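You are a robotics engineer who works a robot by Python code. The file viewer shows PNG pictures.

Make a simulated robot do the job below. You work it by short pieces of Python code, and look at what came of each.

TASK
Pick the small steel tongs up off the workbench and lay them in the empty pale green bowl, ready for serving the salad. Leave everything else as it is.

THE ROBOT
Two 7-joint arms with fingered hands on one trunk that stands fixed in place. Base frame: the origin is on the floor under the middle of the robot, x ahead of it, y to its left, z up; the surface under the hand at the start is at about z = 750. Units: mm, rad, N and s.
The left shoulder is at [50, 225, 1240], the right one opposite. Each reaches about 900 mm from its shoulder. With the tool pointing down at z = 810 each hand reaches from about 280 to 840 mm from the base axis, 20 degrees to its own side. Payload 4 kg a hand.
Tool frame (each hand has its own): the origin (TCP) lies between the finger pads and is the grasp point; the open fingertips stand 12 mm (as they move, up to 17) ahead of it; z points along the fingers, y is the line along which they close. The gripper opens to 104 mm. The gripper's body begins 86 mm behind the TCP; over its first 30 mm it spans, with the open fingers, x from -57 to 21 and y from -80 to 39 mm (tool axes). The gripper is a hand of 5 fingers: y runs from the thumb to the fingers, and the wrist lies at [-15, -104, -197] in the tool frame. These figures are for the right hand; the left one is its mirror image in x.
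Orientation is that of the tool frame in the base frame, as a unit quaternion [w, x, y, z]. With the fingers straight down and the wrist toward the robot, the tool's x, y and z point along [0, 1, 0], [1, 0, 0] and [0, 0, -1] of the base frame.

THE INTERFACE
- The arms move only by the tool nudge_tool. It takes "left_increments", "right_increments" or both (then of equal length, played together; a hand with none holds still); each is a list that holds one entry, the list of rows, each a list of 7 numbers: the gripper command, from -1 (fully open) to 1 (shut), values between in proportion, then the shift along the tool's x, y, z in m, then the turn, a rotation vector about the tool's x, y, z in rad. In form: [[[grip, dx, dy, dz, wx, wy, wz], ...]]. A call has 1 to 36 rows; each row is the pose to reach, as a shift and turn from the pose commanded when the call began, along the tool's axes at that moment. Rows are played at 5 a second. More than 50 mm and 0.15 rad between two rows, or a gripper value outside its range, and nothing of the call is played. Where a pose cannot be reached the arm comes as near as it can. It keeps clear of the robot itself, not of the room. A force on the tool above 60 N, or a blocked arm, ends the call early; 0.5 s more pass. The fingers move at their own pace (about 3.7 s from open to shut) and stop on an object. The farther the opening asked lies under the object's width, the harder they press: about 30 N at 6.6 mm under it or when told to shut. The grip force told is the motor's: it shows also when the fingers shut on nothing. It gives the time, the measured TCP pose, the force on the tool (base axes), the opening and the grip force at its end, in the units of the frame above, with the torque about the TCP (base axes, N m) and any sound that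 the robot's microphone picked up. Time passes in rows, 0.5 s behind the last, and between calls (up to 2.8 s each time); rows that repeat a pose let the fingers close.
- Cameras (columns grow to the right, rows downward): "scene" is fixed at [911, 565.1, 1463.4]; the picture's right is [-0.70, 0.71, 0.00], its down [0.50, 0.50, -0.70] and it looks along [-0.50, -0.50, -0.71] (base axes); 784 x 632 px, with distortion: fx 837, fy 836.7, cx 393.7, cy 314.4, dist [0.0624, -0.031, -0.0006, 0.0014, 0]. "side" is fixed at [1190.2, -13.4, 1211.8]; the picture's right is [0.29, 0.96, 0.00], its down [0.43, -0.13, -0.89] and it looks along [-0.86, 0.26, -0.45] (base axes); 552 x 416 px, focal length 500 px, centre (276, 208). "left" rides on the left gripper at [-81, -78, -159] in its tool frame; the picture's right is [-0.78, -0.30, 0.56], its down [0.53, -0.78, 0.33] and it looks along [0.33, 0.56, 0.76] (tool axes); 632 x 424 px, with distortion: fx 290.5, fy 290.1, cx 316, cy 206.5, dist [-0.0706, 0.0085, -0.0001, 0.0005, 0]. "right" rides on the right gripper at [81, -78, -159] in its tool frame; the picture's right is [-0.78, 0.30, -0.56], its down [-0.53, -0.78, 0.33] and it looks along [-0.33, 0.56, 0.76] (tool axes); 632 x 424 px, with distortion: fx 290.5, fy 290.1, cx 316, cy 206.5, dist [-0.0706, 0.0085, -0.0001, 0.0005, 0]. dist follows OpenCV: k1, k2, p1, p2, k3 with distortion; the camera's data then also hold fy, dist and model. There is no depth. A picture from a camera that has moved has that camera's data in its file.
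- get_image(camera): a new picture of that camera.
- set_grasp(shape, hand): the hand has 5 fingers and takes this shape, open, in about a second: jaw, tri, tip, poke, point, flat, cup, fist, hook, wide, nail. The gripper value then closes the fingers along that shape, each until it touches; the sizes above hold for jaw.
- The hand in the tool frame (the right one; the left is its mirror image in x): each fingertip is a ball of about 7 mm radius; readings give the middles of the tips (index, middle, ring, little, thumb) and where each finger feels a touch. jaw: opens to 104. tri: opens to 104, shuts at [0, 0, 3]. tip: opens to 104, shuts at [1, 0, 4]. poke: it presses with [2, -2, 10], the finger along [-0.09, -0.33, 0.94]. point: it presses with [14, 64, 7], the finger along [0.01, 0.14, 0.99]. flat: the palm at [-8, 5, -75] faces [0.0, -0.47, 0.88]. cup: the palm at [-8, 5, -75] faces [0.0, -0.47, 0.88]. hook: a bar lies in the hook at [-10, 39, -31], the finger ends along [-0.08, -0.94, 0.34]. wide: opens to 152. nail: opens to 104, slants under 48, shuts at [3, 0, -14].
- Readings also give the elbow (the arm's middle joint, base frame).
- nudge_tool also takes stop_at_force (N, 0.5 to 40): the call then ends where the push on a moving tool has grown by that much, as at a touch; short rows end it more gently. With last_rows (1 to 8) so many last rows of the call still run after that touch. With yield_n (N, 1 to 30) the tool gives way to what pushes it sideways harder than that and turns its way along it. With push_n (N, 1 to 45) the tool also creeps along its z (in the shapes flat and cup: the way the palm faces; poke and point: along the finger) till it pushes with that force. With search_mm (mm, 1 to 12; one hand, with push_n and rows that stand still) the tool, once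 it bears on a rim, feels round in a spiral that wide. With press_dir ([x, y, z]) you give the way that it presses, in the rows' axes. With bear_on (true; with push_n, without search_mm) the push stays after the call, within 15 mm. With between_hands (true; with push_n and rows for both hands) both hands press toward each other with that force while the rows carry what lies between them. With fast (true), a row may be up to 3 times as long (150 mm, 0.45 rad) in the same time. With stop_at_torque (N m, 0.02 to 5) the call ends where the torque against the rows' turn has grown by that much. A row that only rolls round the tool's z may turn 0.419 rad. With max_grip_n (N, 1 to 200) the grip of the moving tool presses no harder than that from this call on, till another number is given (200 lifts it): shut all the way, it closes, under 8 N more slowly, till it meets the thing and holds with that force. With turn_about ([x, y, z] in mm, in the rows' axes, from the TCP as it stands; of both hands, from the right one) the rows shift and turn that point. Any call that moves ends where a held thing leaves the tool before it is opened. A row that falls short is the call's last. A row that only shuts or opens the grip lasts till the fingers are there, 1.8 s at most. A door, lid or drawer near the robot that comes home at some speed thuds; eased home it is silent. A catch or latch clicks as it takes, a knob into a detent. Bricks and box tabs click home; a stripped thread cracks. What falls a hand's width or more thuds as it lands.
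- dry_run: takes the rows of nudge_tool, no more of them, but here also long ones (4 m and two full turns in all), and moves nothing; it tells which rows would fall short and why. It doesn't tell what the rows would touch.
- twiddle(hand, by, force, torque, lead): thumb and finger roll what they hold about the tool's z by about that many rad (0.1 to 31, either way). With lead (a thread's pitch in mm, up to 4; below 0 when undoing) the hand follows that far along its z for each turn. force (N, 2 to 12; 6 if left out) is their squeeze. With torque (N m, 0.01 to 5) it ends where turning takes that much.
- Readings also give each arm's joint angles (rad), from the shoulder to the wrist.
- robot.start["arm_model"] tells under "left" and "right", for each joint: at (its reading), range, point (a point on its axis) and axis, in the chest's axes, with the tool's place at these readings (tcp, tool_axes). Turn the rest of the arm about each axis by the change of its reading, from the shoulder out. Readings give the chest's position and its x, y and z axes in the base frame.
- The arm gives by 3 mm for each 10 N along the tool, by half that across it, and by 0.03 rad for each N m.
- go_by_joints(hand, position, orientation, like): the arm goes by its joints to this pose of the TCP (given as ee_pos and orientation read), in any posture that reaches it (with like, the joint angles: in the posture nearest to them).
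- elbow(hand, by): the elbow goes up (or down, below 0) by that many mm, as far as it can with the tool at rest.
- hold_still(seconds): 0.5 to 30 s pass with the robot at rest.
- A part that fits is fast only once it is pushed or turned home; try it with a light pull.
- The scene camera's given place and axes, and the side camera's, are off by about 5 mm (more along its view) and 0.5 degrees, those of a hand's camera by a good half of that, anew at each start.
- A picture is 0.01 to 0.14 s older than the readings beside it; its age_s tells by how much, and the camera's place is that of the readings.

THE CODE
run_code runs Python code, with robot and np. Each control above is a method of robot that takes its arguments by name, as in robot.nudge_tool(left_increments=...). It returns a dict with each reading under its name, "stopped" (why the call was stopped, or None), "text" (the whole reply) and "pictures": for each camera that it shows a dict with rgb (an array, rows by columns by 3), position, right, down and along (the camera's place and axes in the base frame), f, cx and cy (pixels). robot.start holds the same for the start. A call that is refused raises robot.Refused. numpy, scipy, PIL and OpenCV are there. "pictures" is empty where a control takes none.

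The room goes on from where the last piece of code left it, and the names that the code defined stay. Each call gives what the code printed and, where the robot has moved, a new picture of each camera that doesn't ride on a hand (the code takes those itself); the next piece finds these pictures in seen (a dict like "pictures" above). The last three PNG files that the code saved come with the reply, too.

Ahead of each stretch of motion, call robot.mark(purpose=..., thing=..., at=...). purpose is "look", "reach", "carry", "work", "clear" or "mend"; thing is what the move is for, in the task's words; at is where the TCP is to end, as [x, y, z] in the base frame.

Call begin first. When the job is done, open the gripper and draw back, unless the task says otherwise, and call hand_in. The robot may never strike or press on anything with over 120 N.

Request:
begin()

```text
The code runs in /workdir/runs/start0.
clock: 0.0
left_ee_pos: [488.0, 422.7, 1079.8]
left_orientation: [0.0, 0.593, 0.805, -0.001]
left_contact_force: [-1.0, 0.2, -0.6]
left_moment: [-0.06, 0.01, 0.03]
left_grip_width: 103.8
left_grip_force: 0.0
left_shape: jaw
left_fingertips: [[-6.0, 57.6, 2.7], [10.9, 59.2, 3.5], [27.6, 60.5, 0.5], [43.0, 57.3, -18.8], [-0.1, -59.0, 1.6]]
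left_joint angles: [0.478, 1.265, -0.194, 2.073, 0.983, -1.525, 0.801]
left_elbow: [119.2, 556.2, 1154.6]
right_ee_pos: [528.7, 0.3, 1027.0]
right_orientation: [0.0, 0.593, 0.805, 0.0]
right_contact_force: [-0.3, -0.2, -1.0]
right_moment: [-0.04, 0.02, -0.02]
right_grip_width: 103.6
right_grip_force: 0.0
right_shape: jaw
right_fingertips: [[5.6, 57.7, 2.3], [-11.6, 59.1, 4.2], [-27.9, 59.2, -0.4], [-43.8, 56.1, -18.5], [0.1, -58.8, 2.1]]
right_joint angles: [0.752, 0.084, -0.641, 1.916, 0.298, -1.847, 0.496]
right_elbow: [301.7, -241.4, 993.5]
chest position: [-0.1, 0.2, 1239.6]
chest axes: [[1.0, 0.0, 0.0], [0.0, 1.0, 0.0], [0.0, 0.0, 1.0]]
at 0 s; pictures: scene, side
```

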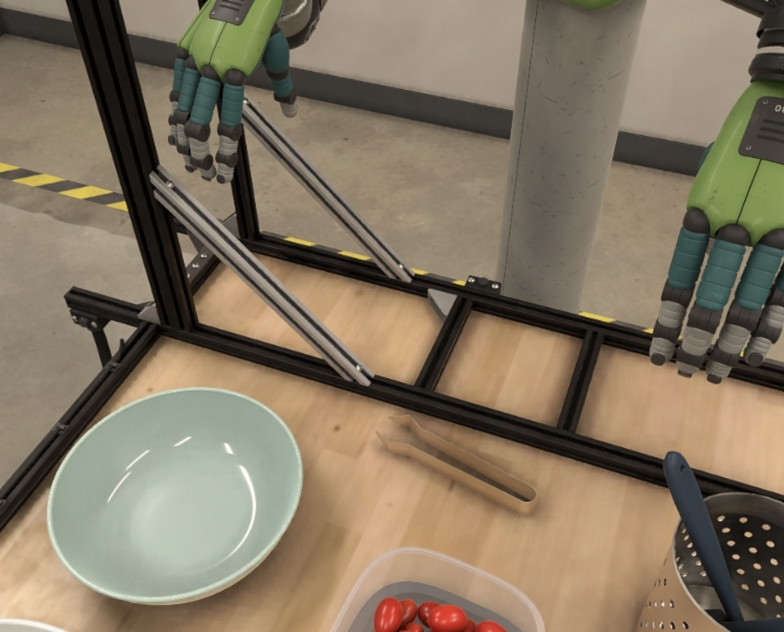

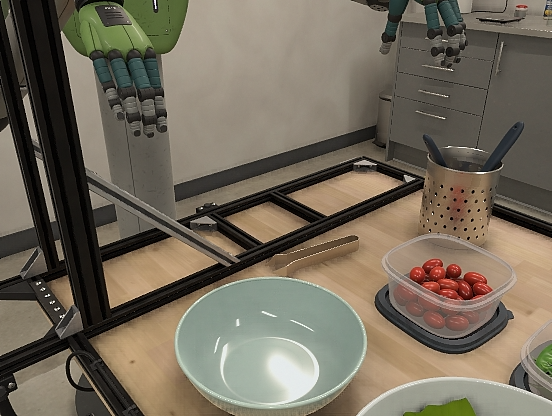

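```python
from PIL import Image
import cv2
print(robot.start.keys())
P={}
for c in ['scene','side','left','right']:
    r=robot.get_image(camera=c)
    p=r['pictures'][c]; P[c]=p
    print(c,{k:v for k,v in p.items() if k!='rgb'})
    Image.fromarray(p['rgb']).save(f'{c}0.png')
print(robot.start['arm_model'])
im=Image.fromarray(P['scene']['rgb']).crop((350,380,570,540)).resize((1320,960),Image.BICUBIC); im.save('crop.png')
```

```text
dict_keys(['stopped', 'text', 'clock', 'left_ee_pos', 'left_orientation', 'left_contact_force', 'left_moment', 'left_grip_width', 'left_grip_force', 'left_shape', 'left_fingertips', 'left_joint angles', 'left_elbow', 'right_ee_pos', 'right_orientation', 'right_contact_force', 'right_moment', 'right_grip_width', 'right_grip_force', 'right_shape', 'right_fingertips', 'right_joint angles', 'right_elbow', 'chest position', 'chest axes', 'pictures', 'arm_model'])
scene {'position': array([ 911. ,  565.1, 1463.4]), 'right': array([-0.7044,  0.7098,  0.    ]), 'down': array([ 0.5037,  0.4998, -0.7046]), 'along': array([-0.5002, -0.4963, -0.7096]), 'f': 837.0, 'cx': 393.7, 'cy': 314.4, 'fy': 836.7, 'dist': array([ 0.0624, -0.031 , -0.0006,  0.0014,  0.    ]), 'model': 'radial', 'age_s': 0.096}
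side {'position': array([1190.2,  -13.4, 1211.8]), 'right': array([0.2899, 0.9571, 0.    ]), 'down': array([ 0.4281, -0.1297, -0.8944]), 'along': array([-0.856 ,  0.2593, -0.4473]), 'f': 500.2, 'cx': 276.0, 'cy': 208.0, 'age_s': 0.108}
left {'position': array([ 436.6,  322.4, 1239. ]), 'right': array([-0.0518, -0.8298, -0.5556]), 'down': array([-0.901 ,  0.2789, -0.3325]), 'along': array([ 0.4308,  0.4833, -0.7621]), 'f': 290.5, 'cx': 316.0, 'cy': 206.5, 'fy': 290.1, 'dist': array([-0.0706,  0.0085, -0.0001,  0.0005,  0.    ]), 'model': 'radial', 'age_s': 0.098}
right {'position': array([ 431.,   54., 1187.]), 'right': array([ 0.5123, -0.6531,  0.5576]), 'down': array([-0.5817, -0.7416, -0.3341]), 'along': array([ 0.6317, -0.1532, -0.7599]), 'f': 290.5, 'cx': 316.0, 'cy': 206.5, 'fy': 290.1, 'dist': array([-0.0706,  0.0085, -0.0001,  0.0005,  0.    ]), 'model': 'radial', 'age_s': 0.119}
{'left': {'at': [0.47787, 1.26571, -0.19286, 2.0738, 0.98297, -1.52455, 0.80058], 'range': [[-1.15192, 2.96706], [-0.40143, 2.56563], [-2.56563, 2.56563], [0.03491, 2.51327], [-2.86234, 2.86234], [-2.00713, 2.00713], [-3.00197, 3.00197]], 'point': [[50.0, 155.0, 0.0], [50.0, 225.0, 0.0], [64.5, 325.1, -28.0], [117.5, 557.7, -87.6], [210.5, 520.0, -49.2], [383.4, 405.5, 36.5], [415.0, 415.3, -7.4]], 'axis': [[0.0, -1.0, 0.0], [0.888, 0.0, 0.4599], [-0.1382, -0.9538, 0.2668], [0.2602, -0.2949, -0.9194], [-0.7707, 0.5102, -0.3818], [-0.3397, -0.8358, -0.4313], [-0.5742, -0.1789, 0.7989]], 'slides': [False, False, False, False, False, False, False], 'tcp': [487.5, 422.2, -160.8], 'tool_axes': [[-0.2982, 0.9545, -0.0005], [0.9545, 0.2982, -0.0005], [-0.0003, -0.0006, -1.0]]}, 'right': {'at': [0.75189, 0.08378, -0.64123, 1.91585, 0.29915, -1.84691, 0.49602], 'range': [[-1.15192, 2.96706], [-0.40143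, 2.56563], [-2.56563, 2.56563], [0.03491, 2.51327], [-2.86234, 2.86234], [-2.00713, 2.00713], [-3.00197, 3.00197]], 'point': [[50.0, -155.0, 0.0], [50.0, -225.0, 0.0], [121.5, -233.8, -76.4], [300.6, -242.4, -244.5], [354.9, -177.7, -178.0], [434.0, -45.4, -14.9], [465.6, -35.6, -58.8]], 'axis': [[0.0, -1.0, 0.0], [-0.7304, 0.0, -0.683], [0.6806, -0.0837, -0.7278], [0.3912, -0.7985, 0.4576], [0.3527, 0.5893, 0.7269], [0.6243, -0.7268, 0.2863], [0.5745, 0.1789, -0.7987]], 'slides': [False, False, False, False, False, False, False], 'tcp': [529.2, -0.1, -212.2], 'tool_axes': [[-0.2972, 0.9548, 0.0001], [0.9548, 0.2972, -0.0002], [-0.0002, 0.0, -1.0]]}}
at 0 s; pictures: left0.png, right0.png, crop.png
```

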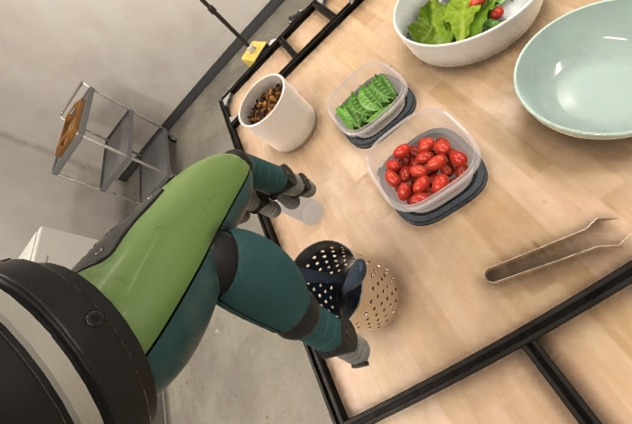

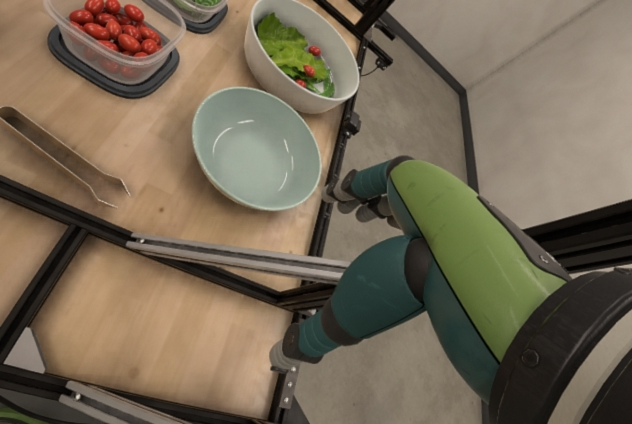

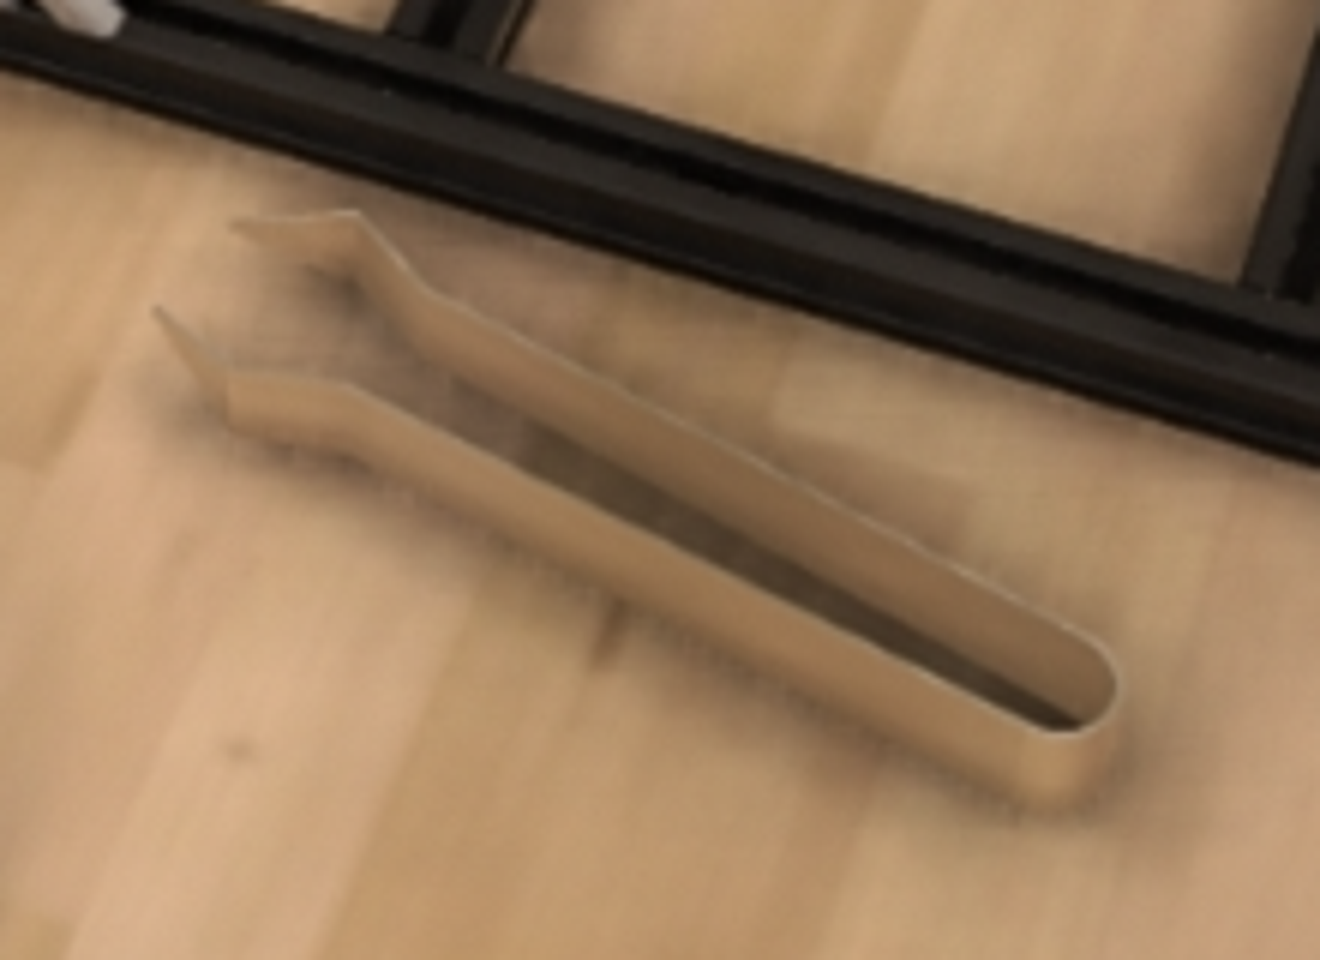

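```python
def crop(p,box,s,name):
    Image.fromarray(p['rgb']).crop(box).resize(((box[2]-box[0])*s,(box[3]-box[1])*s),Image.BICUBIC).save(name)
crop(P['side'],(250,215,380,295),9,'c1.png')
crop(P['left'],(470,195,632,305),8,'c2.png')
crop(P['right'],(0,90,160,230),8,'c3.png')
```

```text
at 0 s; pictures: c1.png, c2.png, c3.png
```

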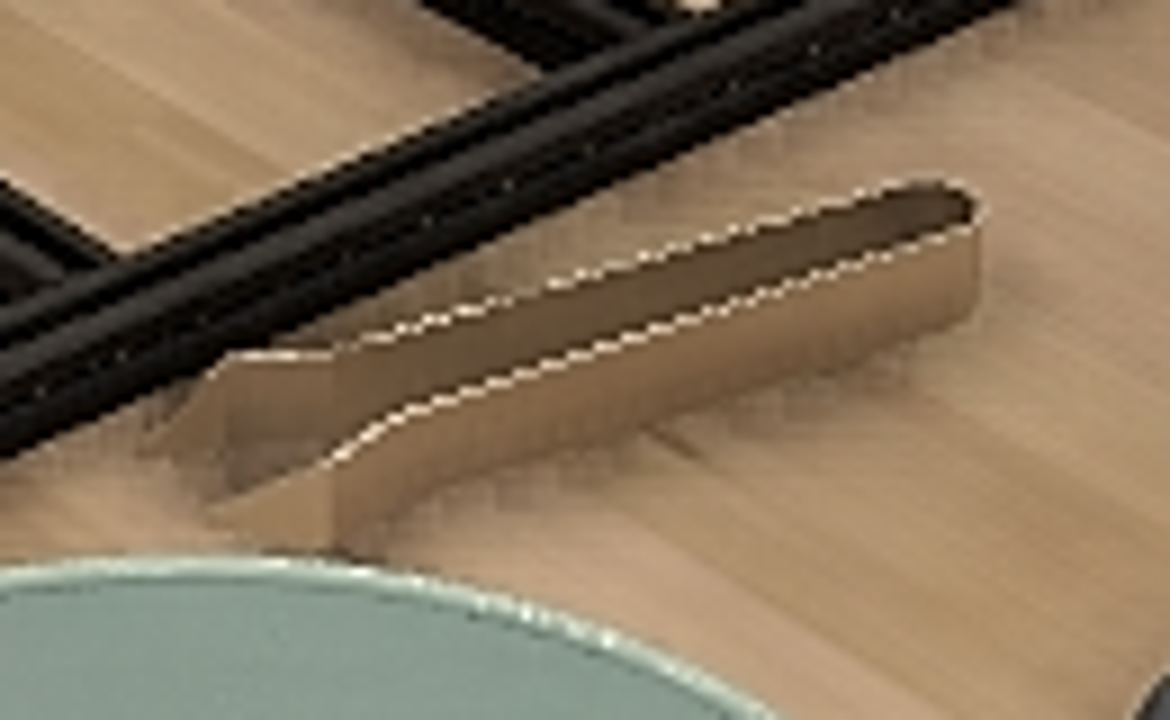

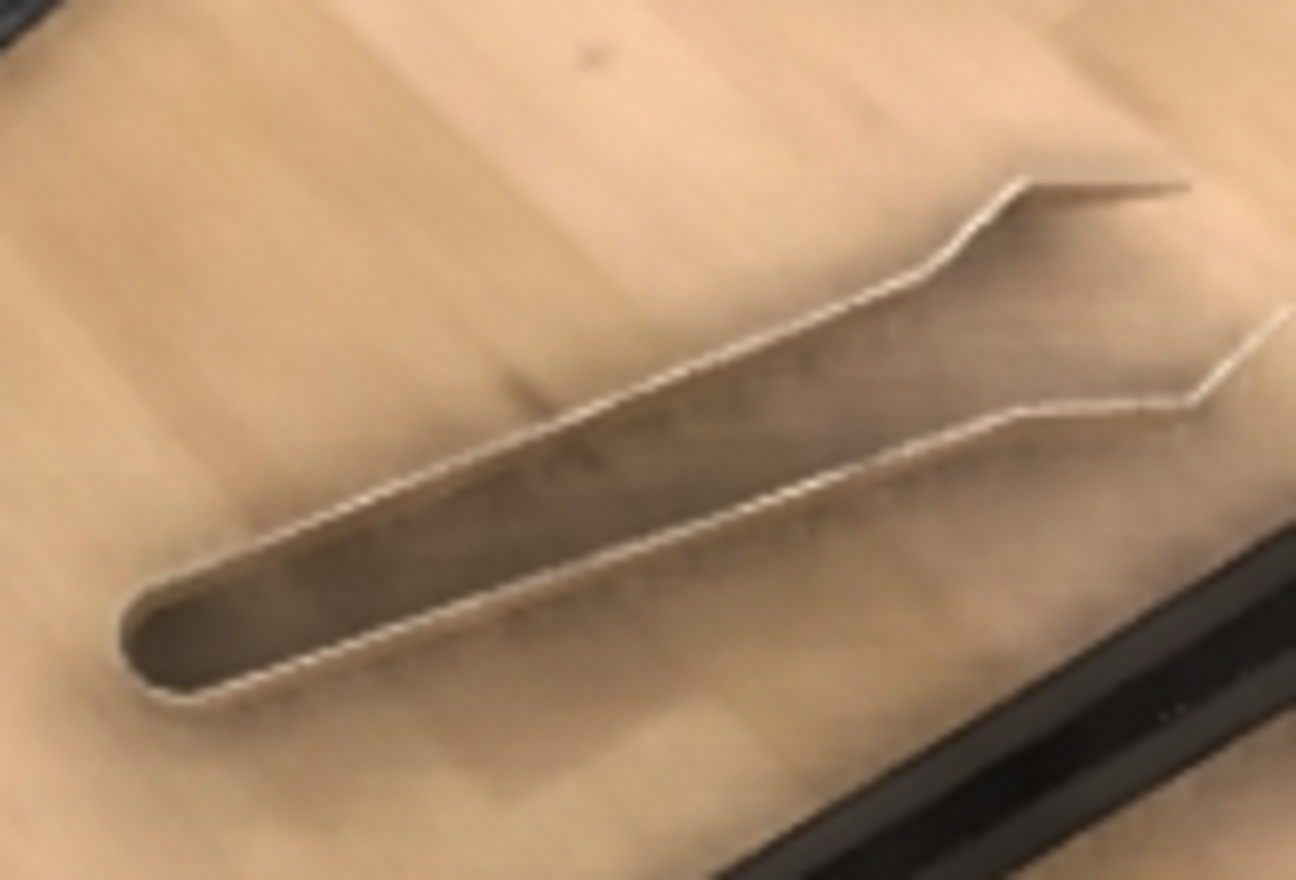

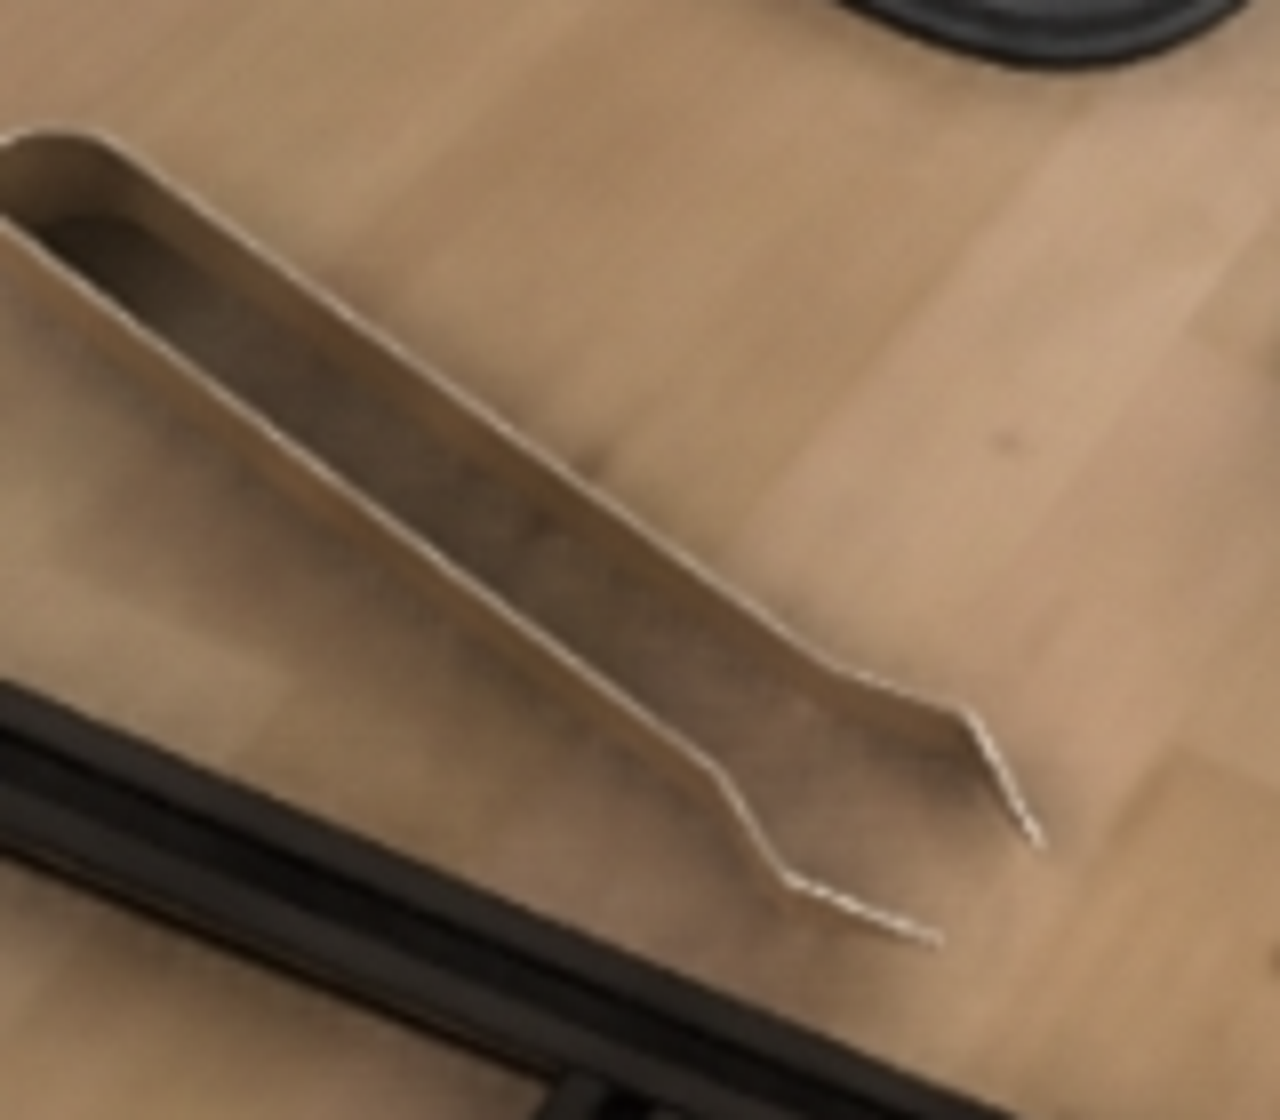

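```python
def K(p): return np.array([[p['f'],0,p['cx']],[0,p.get('fy',p['f']),p['cy']],[0,0,1.]])
def Rm(p): return np.stack([p['right'],p['down'],p['along']],1)
def ray(p,uv):
    d=np.array(p.get('dist',np.zeros(5)),float)
    n=cv2.undistortPoints(np.array([[uv]],float),K(p),d)[0,0]
    v=Rm(p)@np.array([n[0],n[1],1]); return np.array(p['position'],float),v/np.linalg.norm(v)
def proj(p,X):
    X=np.atleast_2d(np.array(X,float)); c=(X-p['position'])@Rm(p)
    d=np.array(p.get('dist',np.zeros(5)),float)
    return cv2.projectPoints(c,np.zeros(3),np.zeros(3),K(p),d)[0][:,0]
def onz(p,uv,z):
    o,v=ray(p,uv); return o+v*(z-o[2])/v[2]
def tri(obs):
    A=np.zeros((3,3));b=np.zeros(3)
    for p,uv in obs:
        o,v=ray(p,uv);M=np.eye(3)-np.outer(v,v);A+=M;b+=M@o
    X=np.linalg.solve(A,b)
    return X,[np.round(proj(p,X)[0]-uv,1) for p,uv in obs]
def un(box,s): return lambda x,y:(box[0]+x/s-.5,box[1]+y/s-.5)
sc=un((350,380),6);sd=un((250,215),9);le=un((470,195),8);ri=un((0,90),8)
pts={
'far_corner':dict(scene=sc(230,369),side=sd(331,462),left=le(1025,180),right=ri(966,712)),
'near_corner':dict(scene=sc(356,212),side=sd(232,355),left=le(1190,403),right=ri(790,880)),
'far_neck':dict(scene=sc(347,385),side=sd(408,412),left=le(925,270),right=ri(830,665)),
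'near_neck':dict(scene=sc(428,291),side=sd(332,355),left=le(1020,412),right=ri(712,767)),
'far_tip':dict(scene=sc(155,308),side=sd(208,508),left=le(1190,186),right=ri(1042,846)),
'near_tip':dict(scene=sc(232,224),side=sd(143,438),right=ri(942,941)),
'knot':dict(scene=sc(238,750),left=le(592,57),right=ri(1005,440)),
'Uend':dict(scene=sc(1108,712),left=le(120,660),side=sd(968,192)),
}
T={}
for k,v in pts.items():
    X,e=tri([(P[c],uv) for c,uv in v.items()]);T[k]=X;print(k,X.round(1),e)
    if 'left' in v and 'right' in v: print('   hands only',tri([(P[c],v[c]) for c in ['left','right']]))
crop(P['scene'],(30,360,330,632),4,'c1.png')
crop(P['side'],(160,260,380,416),6,'c2.png')
crop(P['right'],(170,70,340,230),7,'c3.png')
```

```text
far_corner [554.1 197.4 770.6] [array([-3.5, -4.2]), array([0.7, 1.8]), array([-1.4,  1.2]), array([-2.2, -1.3])]
   hands only (array([555.63481144, 195.08556567, 768.88152862]), [array([0., 0.]), array([ 0., -0.])])
near_corner [515.6 189.9 770.9] [array([-3.5, -3.6]), array([0.1, 1.9]), array([-1.1,  0.6]), array([-3.5, -1.7])]
   hands only (array([517.4425596 , 187.19754835, 766.33403608]), [array([-0.2, -0.5]), array([-0.5,  0.3])])
far_neck [543.3 215.  771.5] [array([-3.2, -3.5]), array([0.4, 1.6]), array([-1.2,  1.1]), array([-2.1, -1.4])]
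   hands only (array([544.73942754, 212.82467439, 769.32782014]), [array([0. , 0.1]), array([ 0.1, -0. ])])
near_neck [518.9 210.1 770. ] [array([-3.7, -3.5]), array([1.2, 1.5]), array([-0.7,  0.9]), array([-2.6, -0.8])]
   hands only (array([520.59377157, 208.44523106, 767.66582197]), [array([-0.1, -0.3]), array([-0.3,  0.2])])
far_tip [550.  175.1 762.4] [array([-3.3, -3.9]), array([0.1, 1.9]), array([-1.3,  0.7]), array([-2.9, -1.5])]
   hands only (array([551.89603355, 172.35452204, 758.78362165]), [array([-0.1, -0.4]), array([-0.3,  0.2])])
near_tip [527.  171.2 762.5] [array([-3.1, -4.4]), array([1. , 2.4]), array([-3.7, -1.3])]
knot [599.  243.2 748.6] [array([-4.3, -0.9]), array([-1.1,  1.2]), array([-1.7, -0.5])]
   hands only (array([600.2993105 , 241.38450137, 748.73102259]), [array([0., 0.]), array([-0.,  0.])])
Uend [504.1 346.5 774.3] [array([-2.4, -4.1]), array([-0.5,  1.3]), array([2. , 1.2])]
at 0 s; pictures: c1.png, c2.png, c3.png
```

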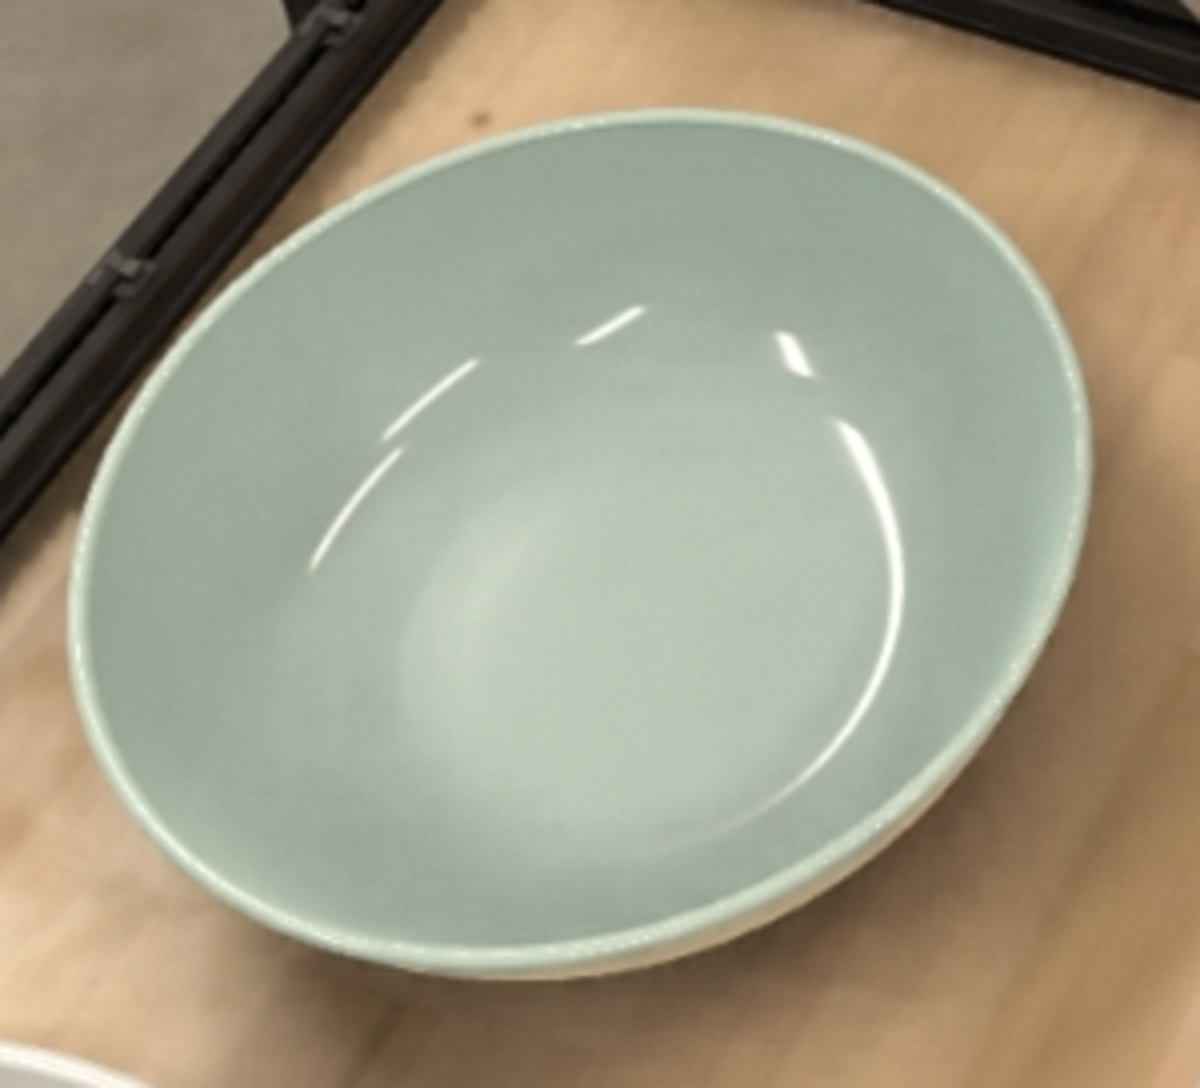

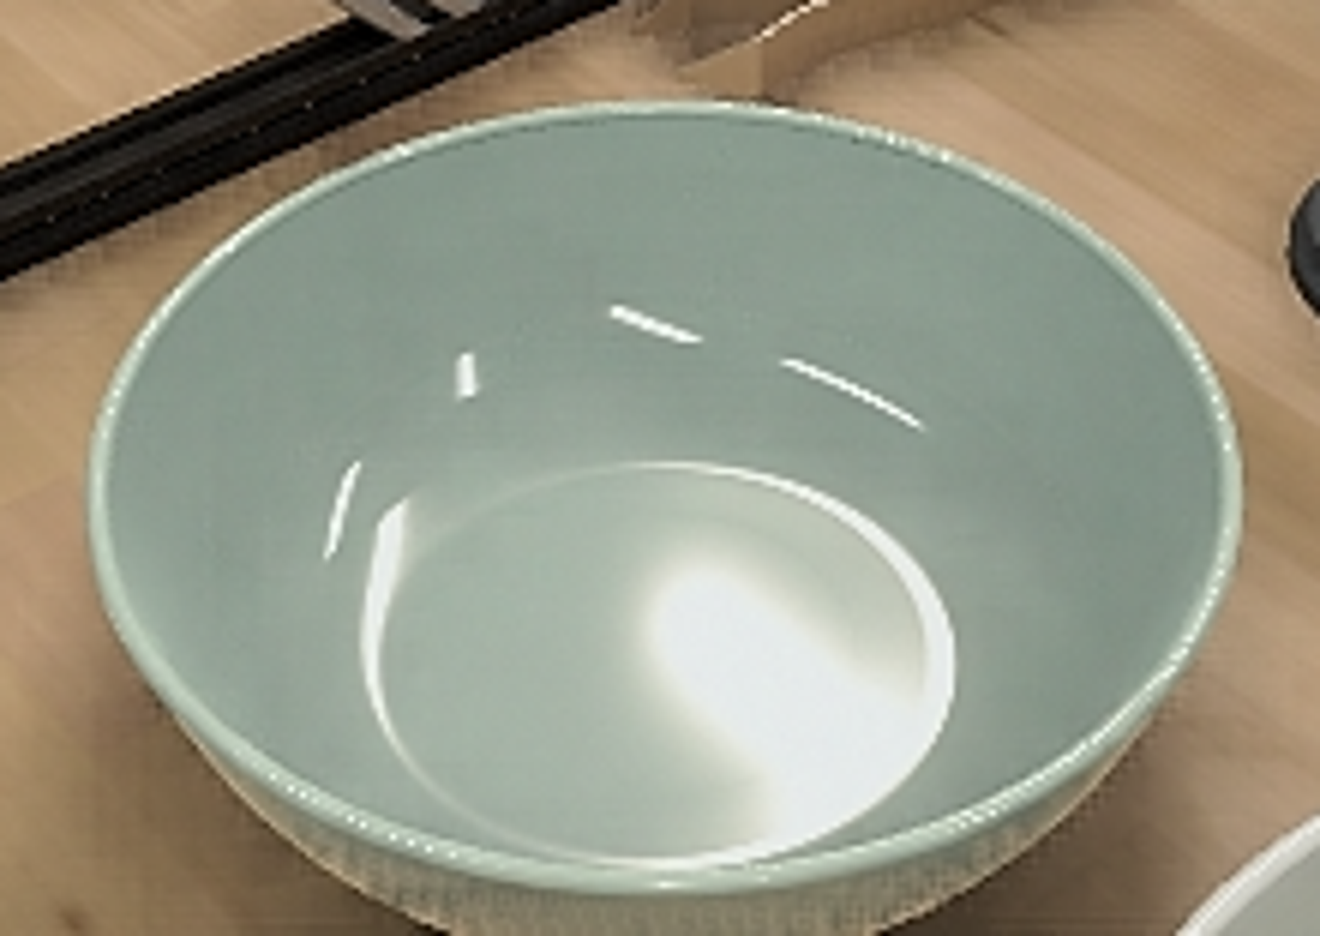

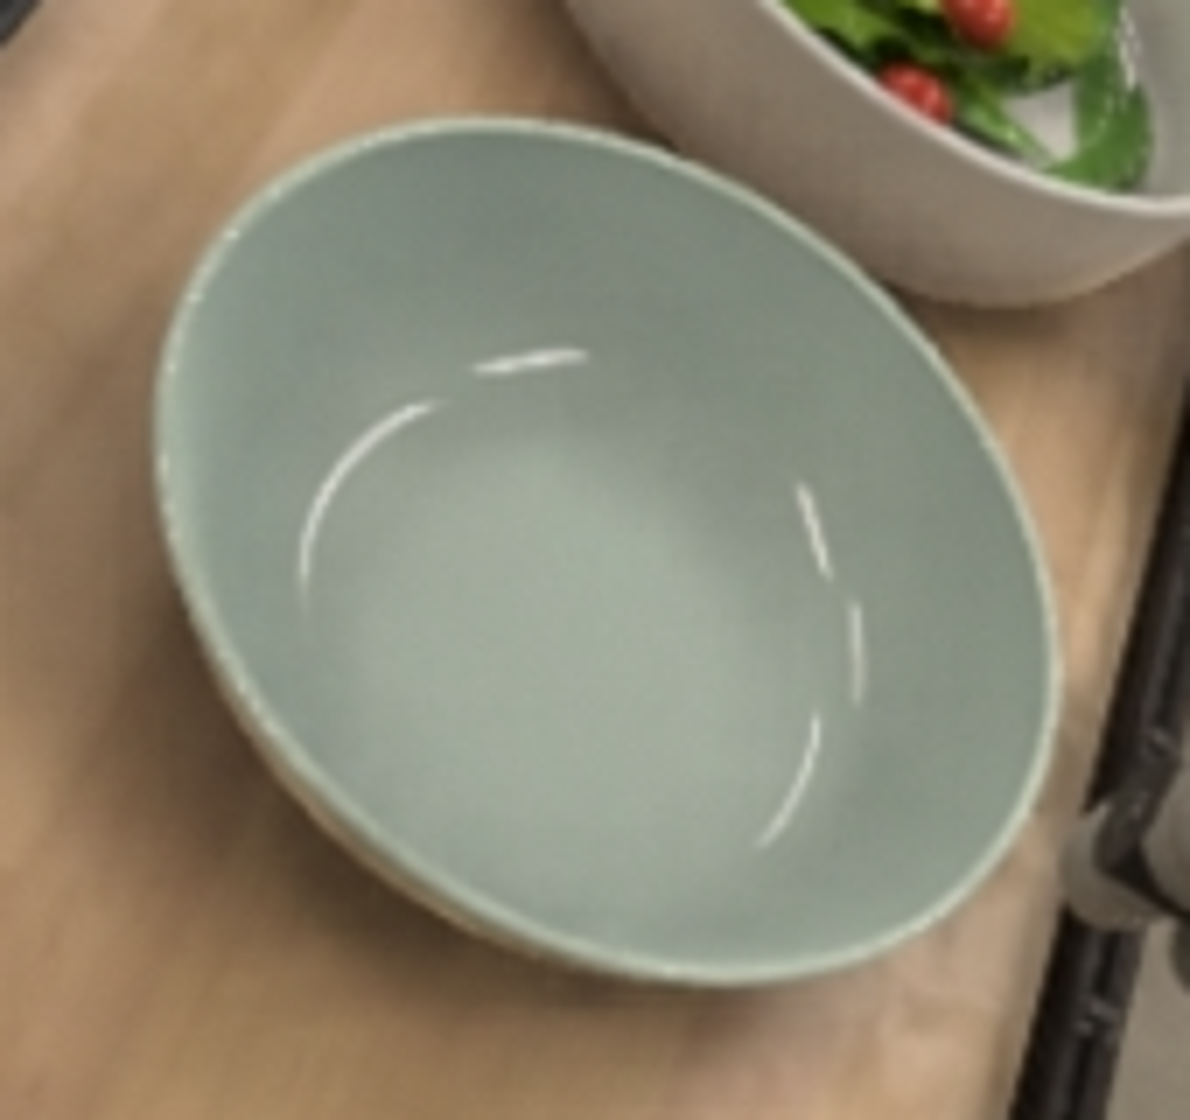

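```python
from scipy.optimize import least_squares
a=un((30,360),4);b=un((160,260),6);c=un((170,70),7)
rim={'scene':[a(*q) for q in [(680,110),(940,185),(1090,450),(1020,680),(800,895),(500,972),(220,895),(70,620),(140,400),(370,188)]],
'side':[b(*q) for q in [(660,102),(950,152),(1190,330),(1242,490),(1170,690),(950,838),(660,892),(350,838),(150,675),(88,480),(225,245),(400,145)]],
'right':[c(*q) for q in [(490,117),(750,190),(950,360),(1060,680),(940,915),(730,985),(480,915),(230,680),(155,430),(230,228)]]}
def res(x,cams):
    return np.concatenate([[np.linalg.norm(onz(P[c],uv,x[2])[:2]-x[:2])-x[3] for uv in rim[c]] for c in cams])
for cams in (['scene','side','right'],['side','right'],['scene','right']):
    s=least_squares(res,[720,100,820,115],args=(cams,));print(cams,s.x.round(1),np.abs(s.fun).max())
fl=[b(*q) for q in [(660,465),(850,510),(945,650),(880,790),(640,862),(430,790),(372,640),(480,500)]]
for z in (752,756,760,765):
    X=np.array([onz(P['side'],uv,z)[:2] for uv in fl]);s=least_squares(lambda x:np.linalg.norm(X-x[:2],axis=1)-x[2],[720,100,60]);print(z,s.x.round(1))
def ortho(p,z,x0=380,x1=900,y0=-150,y1=620,s=1.5):
    xs=np.arange(x1,x0,-1/s);ys=np.arange(y1,y0,-1/s)
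    X,Y=np.meshgrid(xs,ys,indexing='ij');W=np.stack([X,Y,np.full_like(X,z)],-1).reshape(-1,3)
    uv=proj(p,W).reshape(X.shape+(2,)).astype(np.float32)
    im=cv2.remap(p['rgb'],uv[...,0],uv[...,1],cv2.INTER_CUBIC).copy()
    for x in range(int(np.ceil(x0/50)*50),x1,50):
        r=int((x1-x)*s);cv2.line(im,(0,r),(im.shape[1],r),(0,90,255),1);cv2.putText(im,str(x),(2,r-2),0,.45,(0,0,255),1)
    for y in range(int(np.ceil(y0/50)*50),y1,50):
        r=int((y1-y)*s);cv2.line(im,(r,0),(r,im.shape[0]),(0,90,255),1);cv2.putText(im,str(y),(r+2,12),0,.45,(0,0,255),1)
    return im
Image.fromarray(ortho(P['left'],769)).save('c1.png')
Image.fromarray(ortho(P['right'],769)).save('c2.png')
Image.fromarray(ortho(P['scene'],769)).save('c3.png')
```

```text
['scene', 'side', 'right'] [743.4 117.4 813.8 113.4] 7.109376792300921
['side', 'right'] [743.8 113.6 816.6 112.9] 2.414603108141364
['scene', 'right'] [746.3 117.3 809.9 114. ] 5.9012970381541265
752 [735.6 115.1  58.7]
756 [739.6 114.   58.2]
760 [743.5 112.9  57.7]
765 [748.5 111.5  57.1]
at 0 s; pictures: c1.png, c2.png, c3.png
```

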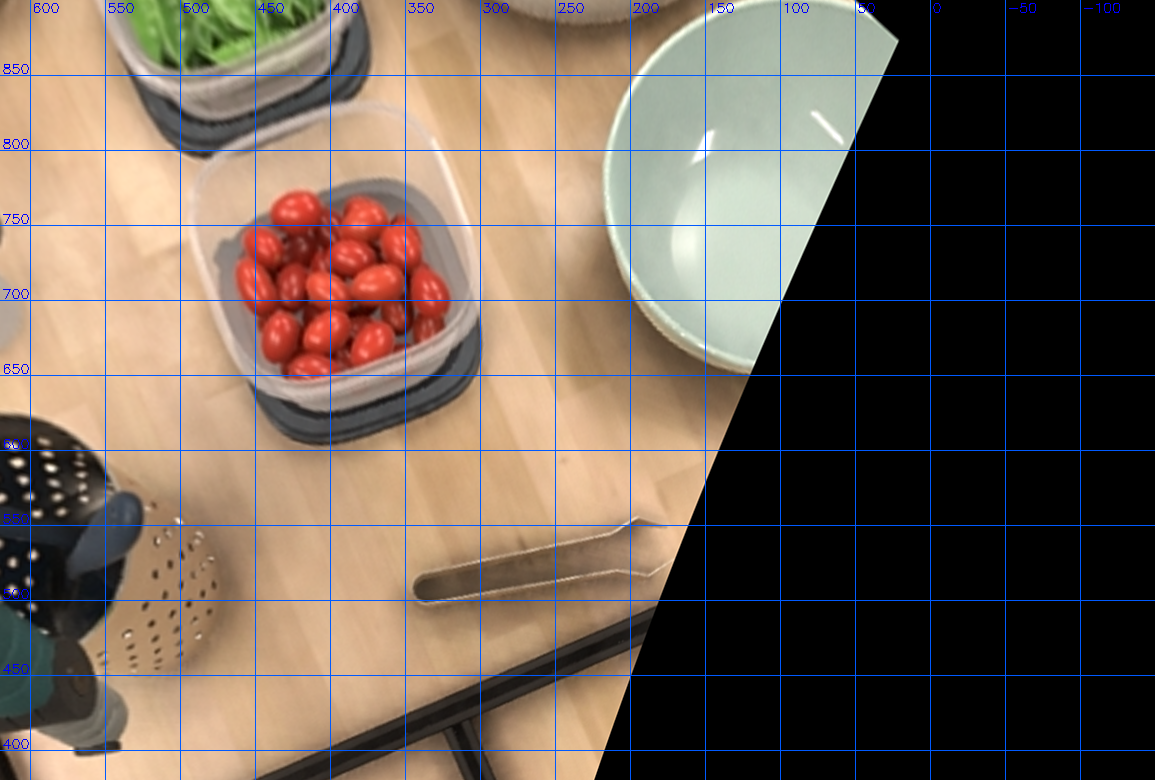

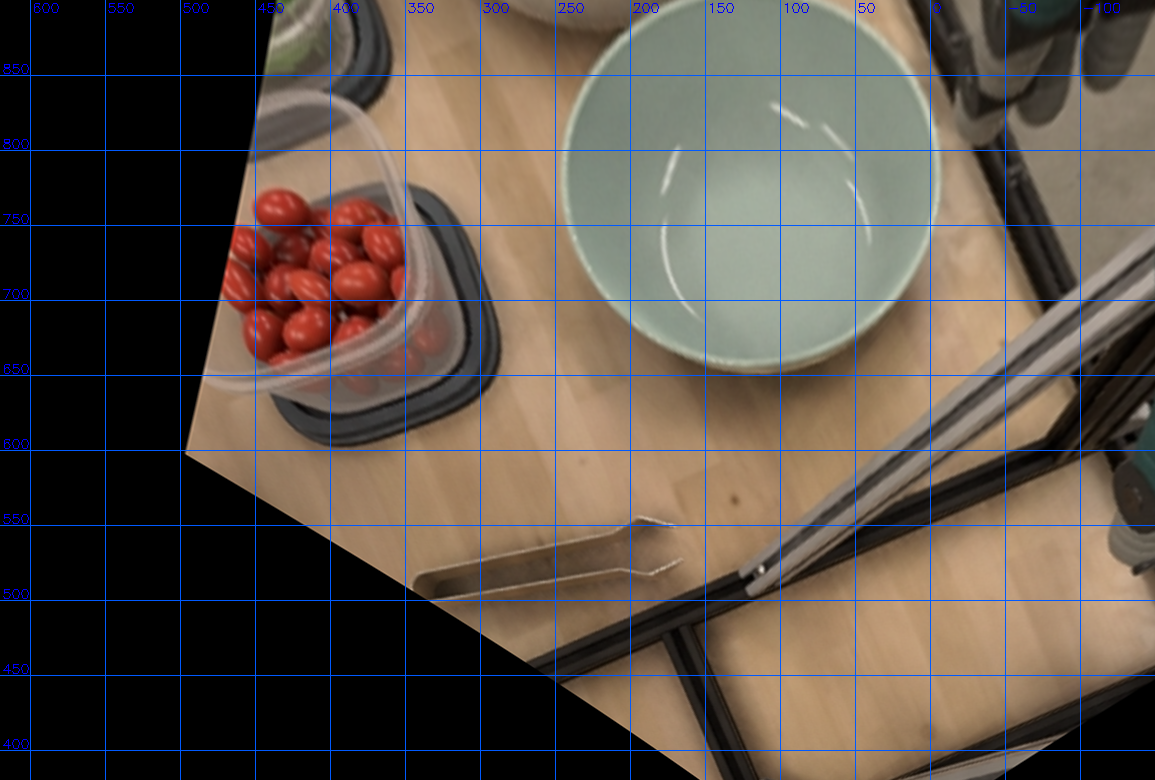

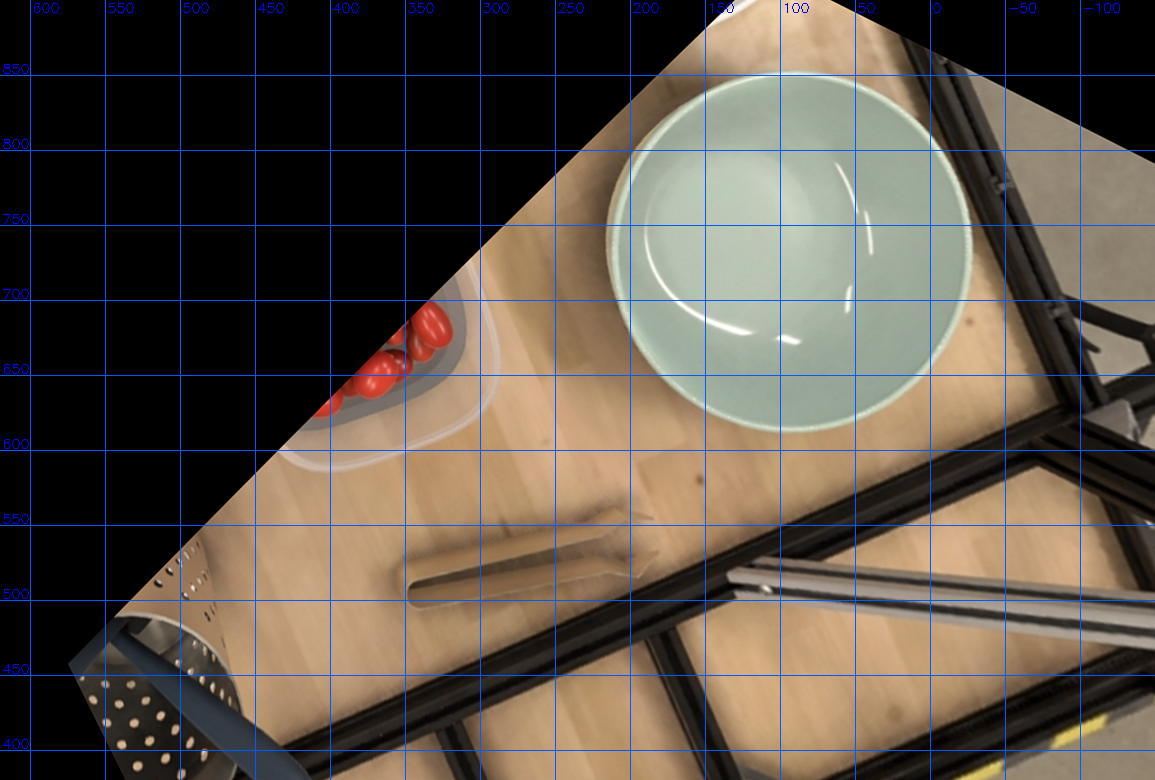

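```python
from scipy.spatial.transform import Rotation as Ro
print('handle',tri([(P['scene'],(675,458)),(P['side'],(426,138)),(P['left'],(358,264))]))
print('handle',tri([(P['scene'],(675,458)),(P['side'],(426,138))]))
print('handle2',tri([(P['side'],(519,126)),(P['left'],(358,264))]))
print('brace top',tri([(P['scene'],(158,178)),(P['side'],(88,175))]))
def Rq(q): return Ro.from_quat([q[1],q[2],q[3],q[0]])
def Rdown(deg):
    t=np.radians(deg); return Ro.from_matrix(np.array([[-np.sin(t),np.cos(t),0],[np.cos(t),np.sin(t),0],[0,0,-1]]).T)
def rows_for(st,poses):
    p0=np.array(st['left_ee_pos']);R0=Rq(st['left_orientation'])
    return [[[float(g)]+(R0.inv().apply(np.array(p)-p0)/1000).tolist()+(R0.inv()*R).as_rotvec().tolist() for g,p,R in poses]]
def bez(c,n):
    c=np.array(c,float);ts=np.linspace(0,1,400);from math import comb
    m=len(c)-1;X=sum(comb(m,i)*((1-ts)**(m-i)*ts**i)[:,None]*c[i] for i in range(m+1))
    L=np.r_[0,np.cumsum(np.linalg.norm(np.diff(X,axis=0),axis=1))]
    u=np.arange(1,n+1)/n;s=(3*u**2-2*u**3)
    return np.stack([np.interp(s*L[-1],L,X[:,k]) for k in range(3)],1),s
st=robot.start
Rg=Rdown(10.2)
print(robot.dry_run(left_increments=rows_for(st,[(0,(523.4,257.3,810),Rg),(0,(523.4,257.3,766),Rg),(0,(523.4,257.3,850),Rg),(0,(680,200,860),Rg),(0,(744,112,850),Rg),(0,(744,112,780),Rg),(0,(720,160,940),Rg)]))['text'])
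```

```text
handle (array([510.7346977 , 454.14661446, 949.12401409]), [array([-4.6, -0.4]), array([ 2.7, -1.1]), array([1.8, 3. ])])
handle (array([503.76984567, 454.96074781, 944.23946054]), [array([-0. , -1.4]), array([0.5, 0.4])])
handle2 (array([553.95902922, 514.41966658, 950.82981981]), [array([-42. ,  14.7]), array([-46.2, -22.7])])
brace top (array([597.48970419, -67.74954936, 979.13720604]), [array([-0.2, -1. ]), array([0.6, 0.7])])
every row is in reach
left fingertips at the last pose, as now bent (base frame): [[778.0, 164.0, 936.0], [776.0, 181.0, 935.0], [774.0, 198.0, 939.0], [768.0, 212.0, 958.0], [662.0, 149.0, 937.0]]
at 0 s; pictures: scene, side
```

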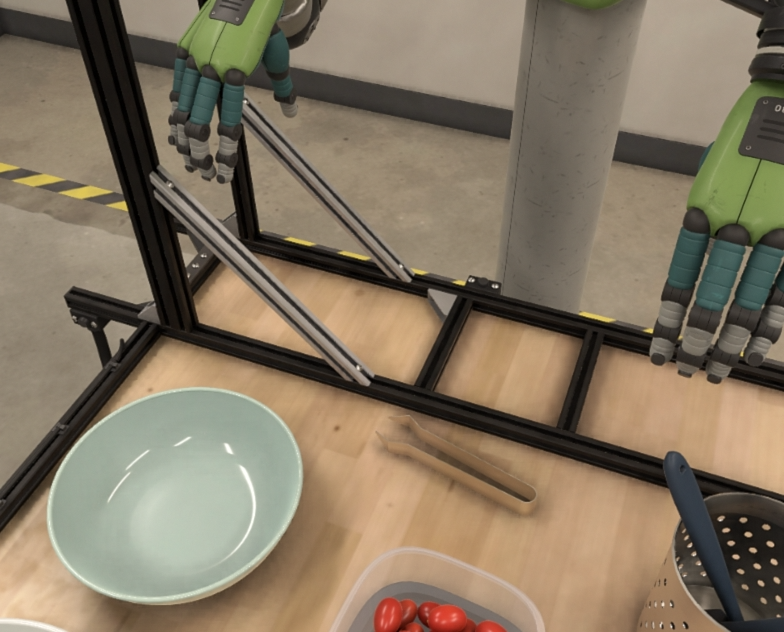

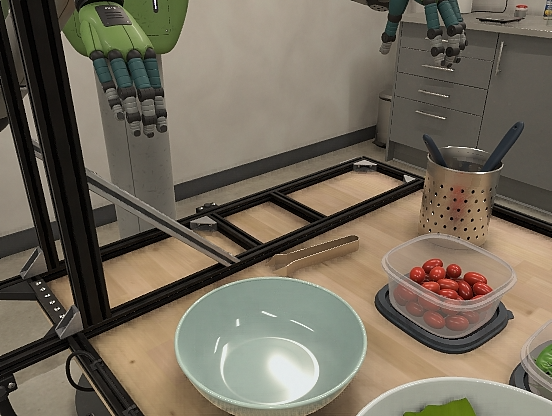

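```python
from scipy.spatial.transform import Slerp
def show(r):
    print(r['stopped'],{k:r[k] for k in r if k.startswith('left') or k=='clock'})
pre=np.array([523.4,257.3,800])
X,s=bez([st['left_ee_pos'],(523,260,985),pre],16)
sl=Slerp([0,1],Ro.concatenate([Rq(st['left_orientation']),Rg]))
poses=[(-1+1.05*min(1,(i+1)/11),x,sl(u)) for i,(x,u) in enumerate(zip(X,s))]
robot.mark(purpose='reach',thing='small steel tongs',at=[523.4,257.3,767])
st=robot.nudge_tool(left_increments=rows_for(st,poses));print(st['text'])
L1=robot.get_image(camera='left')['pictures']['left']
R1=robot.get_image(camera='right')['pictures']['right']
crop(L1,(0,0,632,424),2,'c1.png')
Image.fromarray(ortho(L1,769,430,620,140,380,5)).save('c2.png')
```

```text
clock: 3.6
left_ee_pos: [524.6, 257.3, 798.0]
left_orientation: [0.0, 0.641, 0.768, -0.001]
left_contact_force: [0.0, -0.3, 0.8]
left_moment: [0.04, 0.0, 0.0]
left_grip_width: 49.3
left_grip_force: 0.1
left_shape: jaw
left_fingertips: [[-5.8, 31.9, 3.8], [11.0, 32.2, 4.1], [26.1, 33.2, -0.1], [43.8, 33.9, -12.0], [0.6, -31.6, 3.5]]
left_joint angles: [0.354, 0.754, -0.71, 1.847, 0.276, -1.21, 0.967]
left_elbow: [157.4, 455.1, 997.3]
right_ee_pos: [528.7, 0.3, 1027.0]
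right_orientation: [0.0, 0.593, 0.805, 0.0]
right_contact_force: [0.0, -1.2, 0.6]
right_moment: [0.01, 0.0, -0.04]
right_grip_width: 103.6
right_grip_force: 0.1
right_shape: jaw
right_fingertips: [[5.6, 57.7, 2.3], [-11.6, 59.1, 4.2], [-27.9, 59.2, -0.4], [-43.8, 56.1, -18.5], [0.1, -58.8, 2.1]]
right_joint angles: [0.752, 0.084, -0.641, 1.916, 0.298, -1.847, 0.496]
right_elbow: [301.7, -241.4, 993.5]
left joints allow a turn about the tool's z of: [3.84, -1.745]
chest position: [-0.1, 0.2, 1239.6]
chest axes: [[1.0, 0.0, 0.0], [0.0, 1.0, 0.0], [0.0, 0.0, 1.0]]
at 4 s; pictures: scene, side, c1.png, c2.png
```

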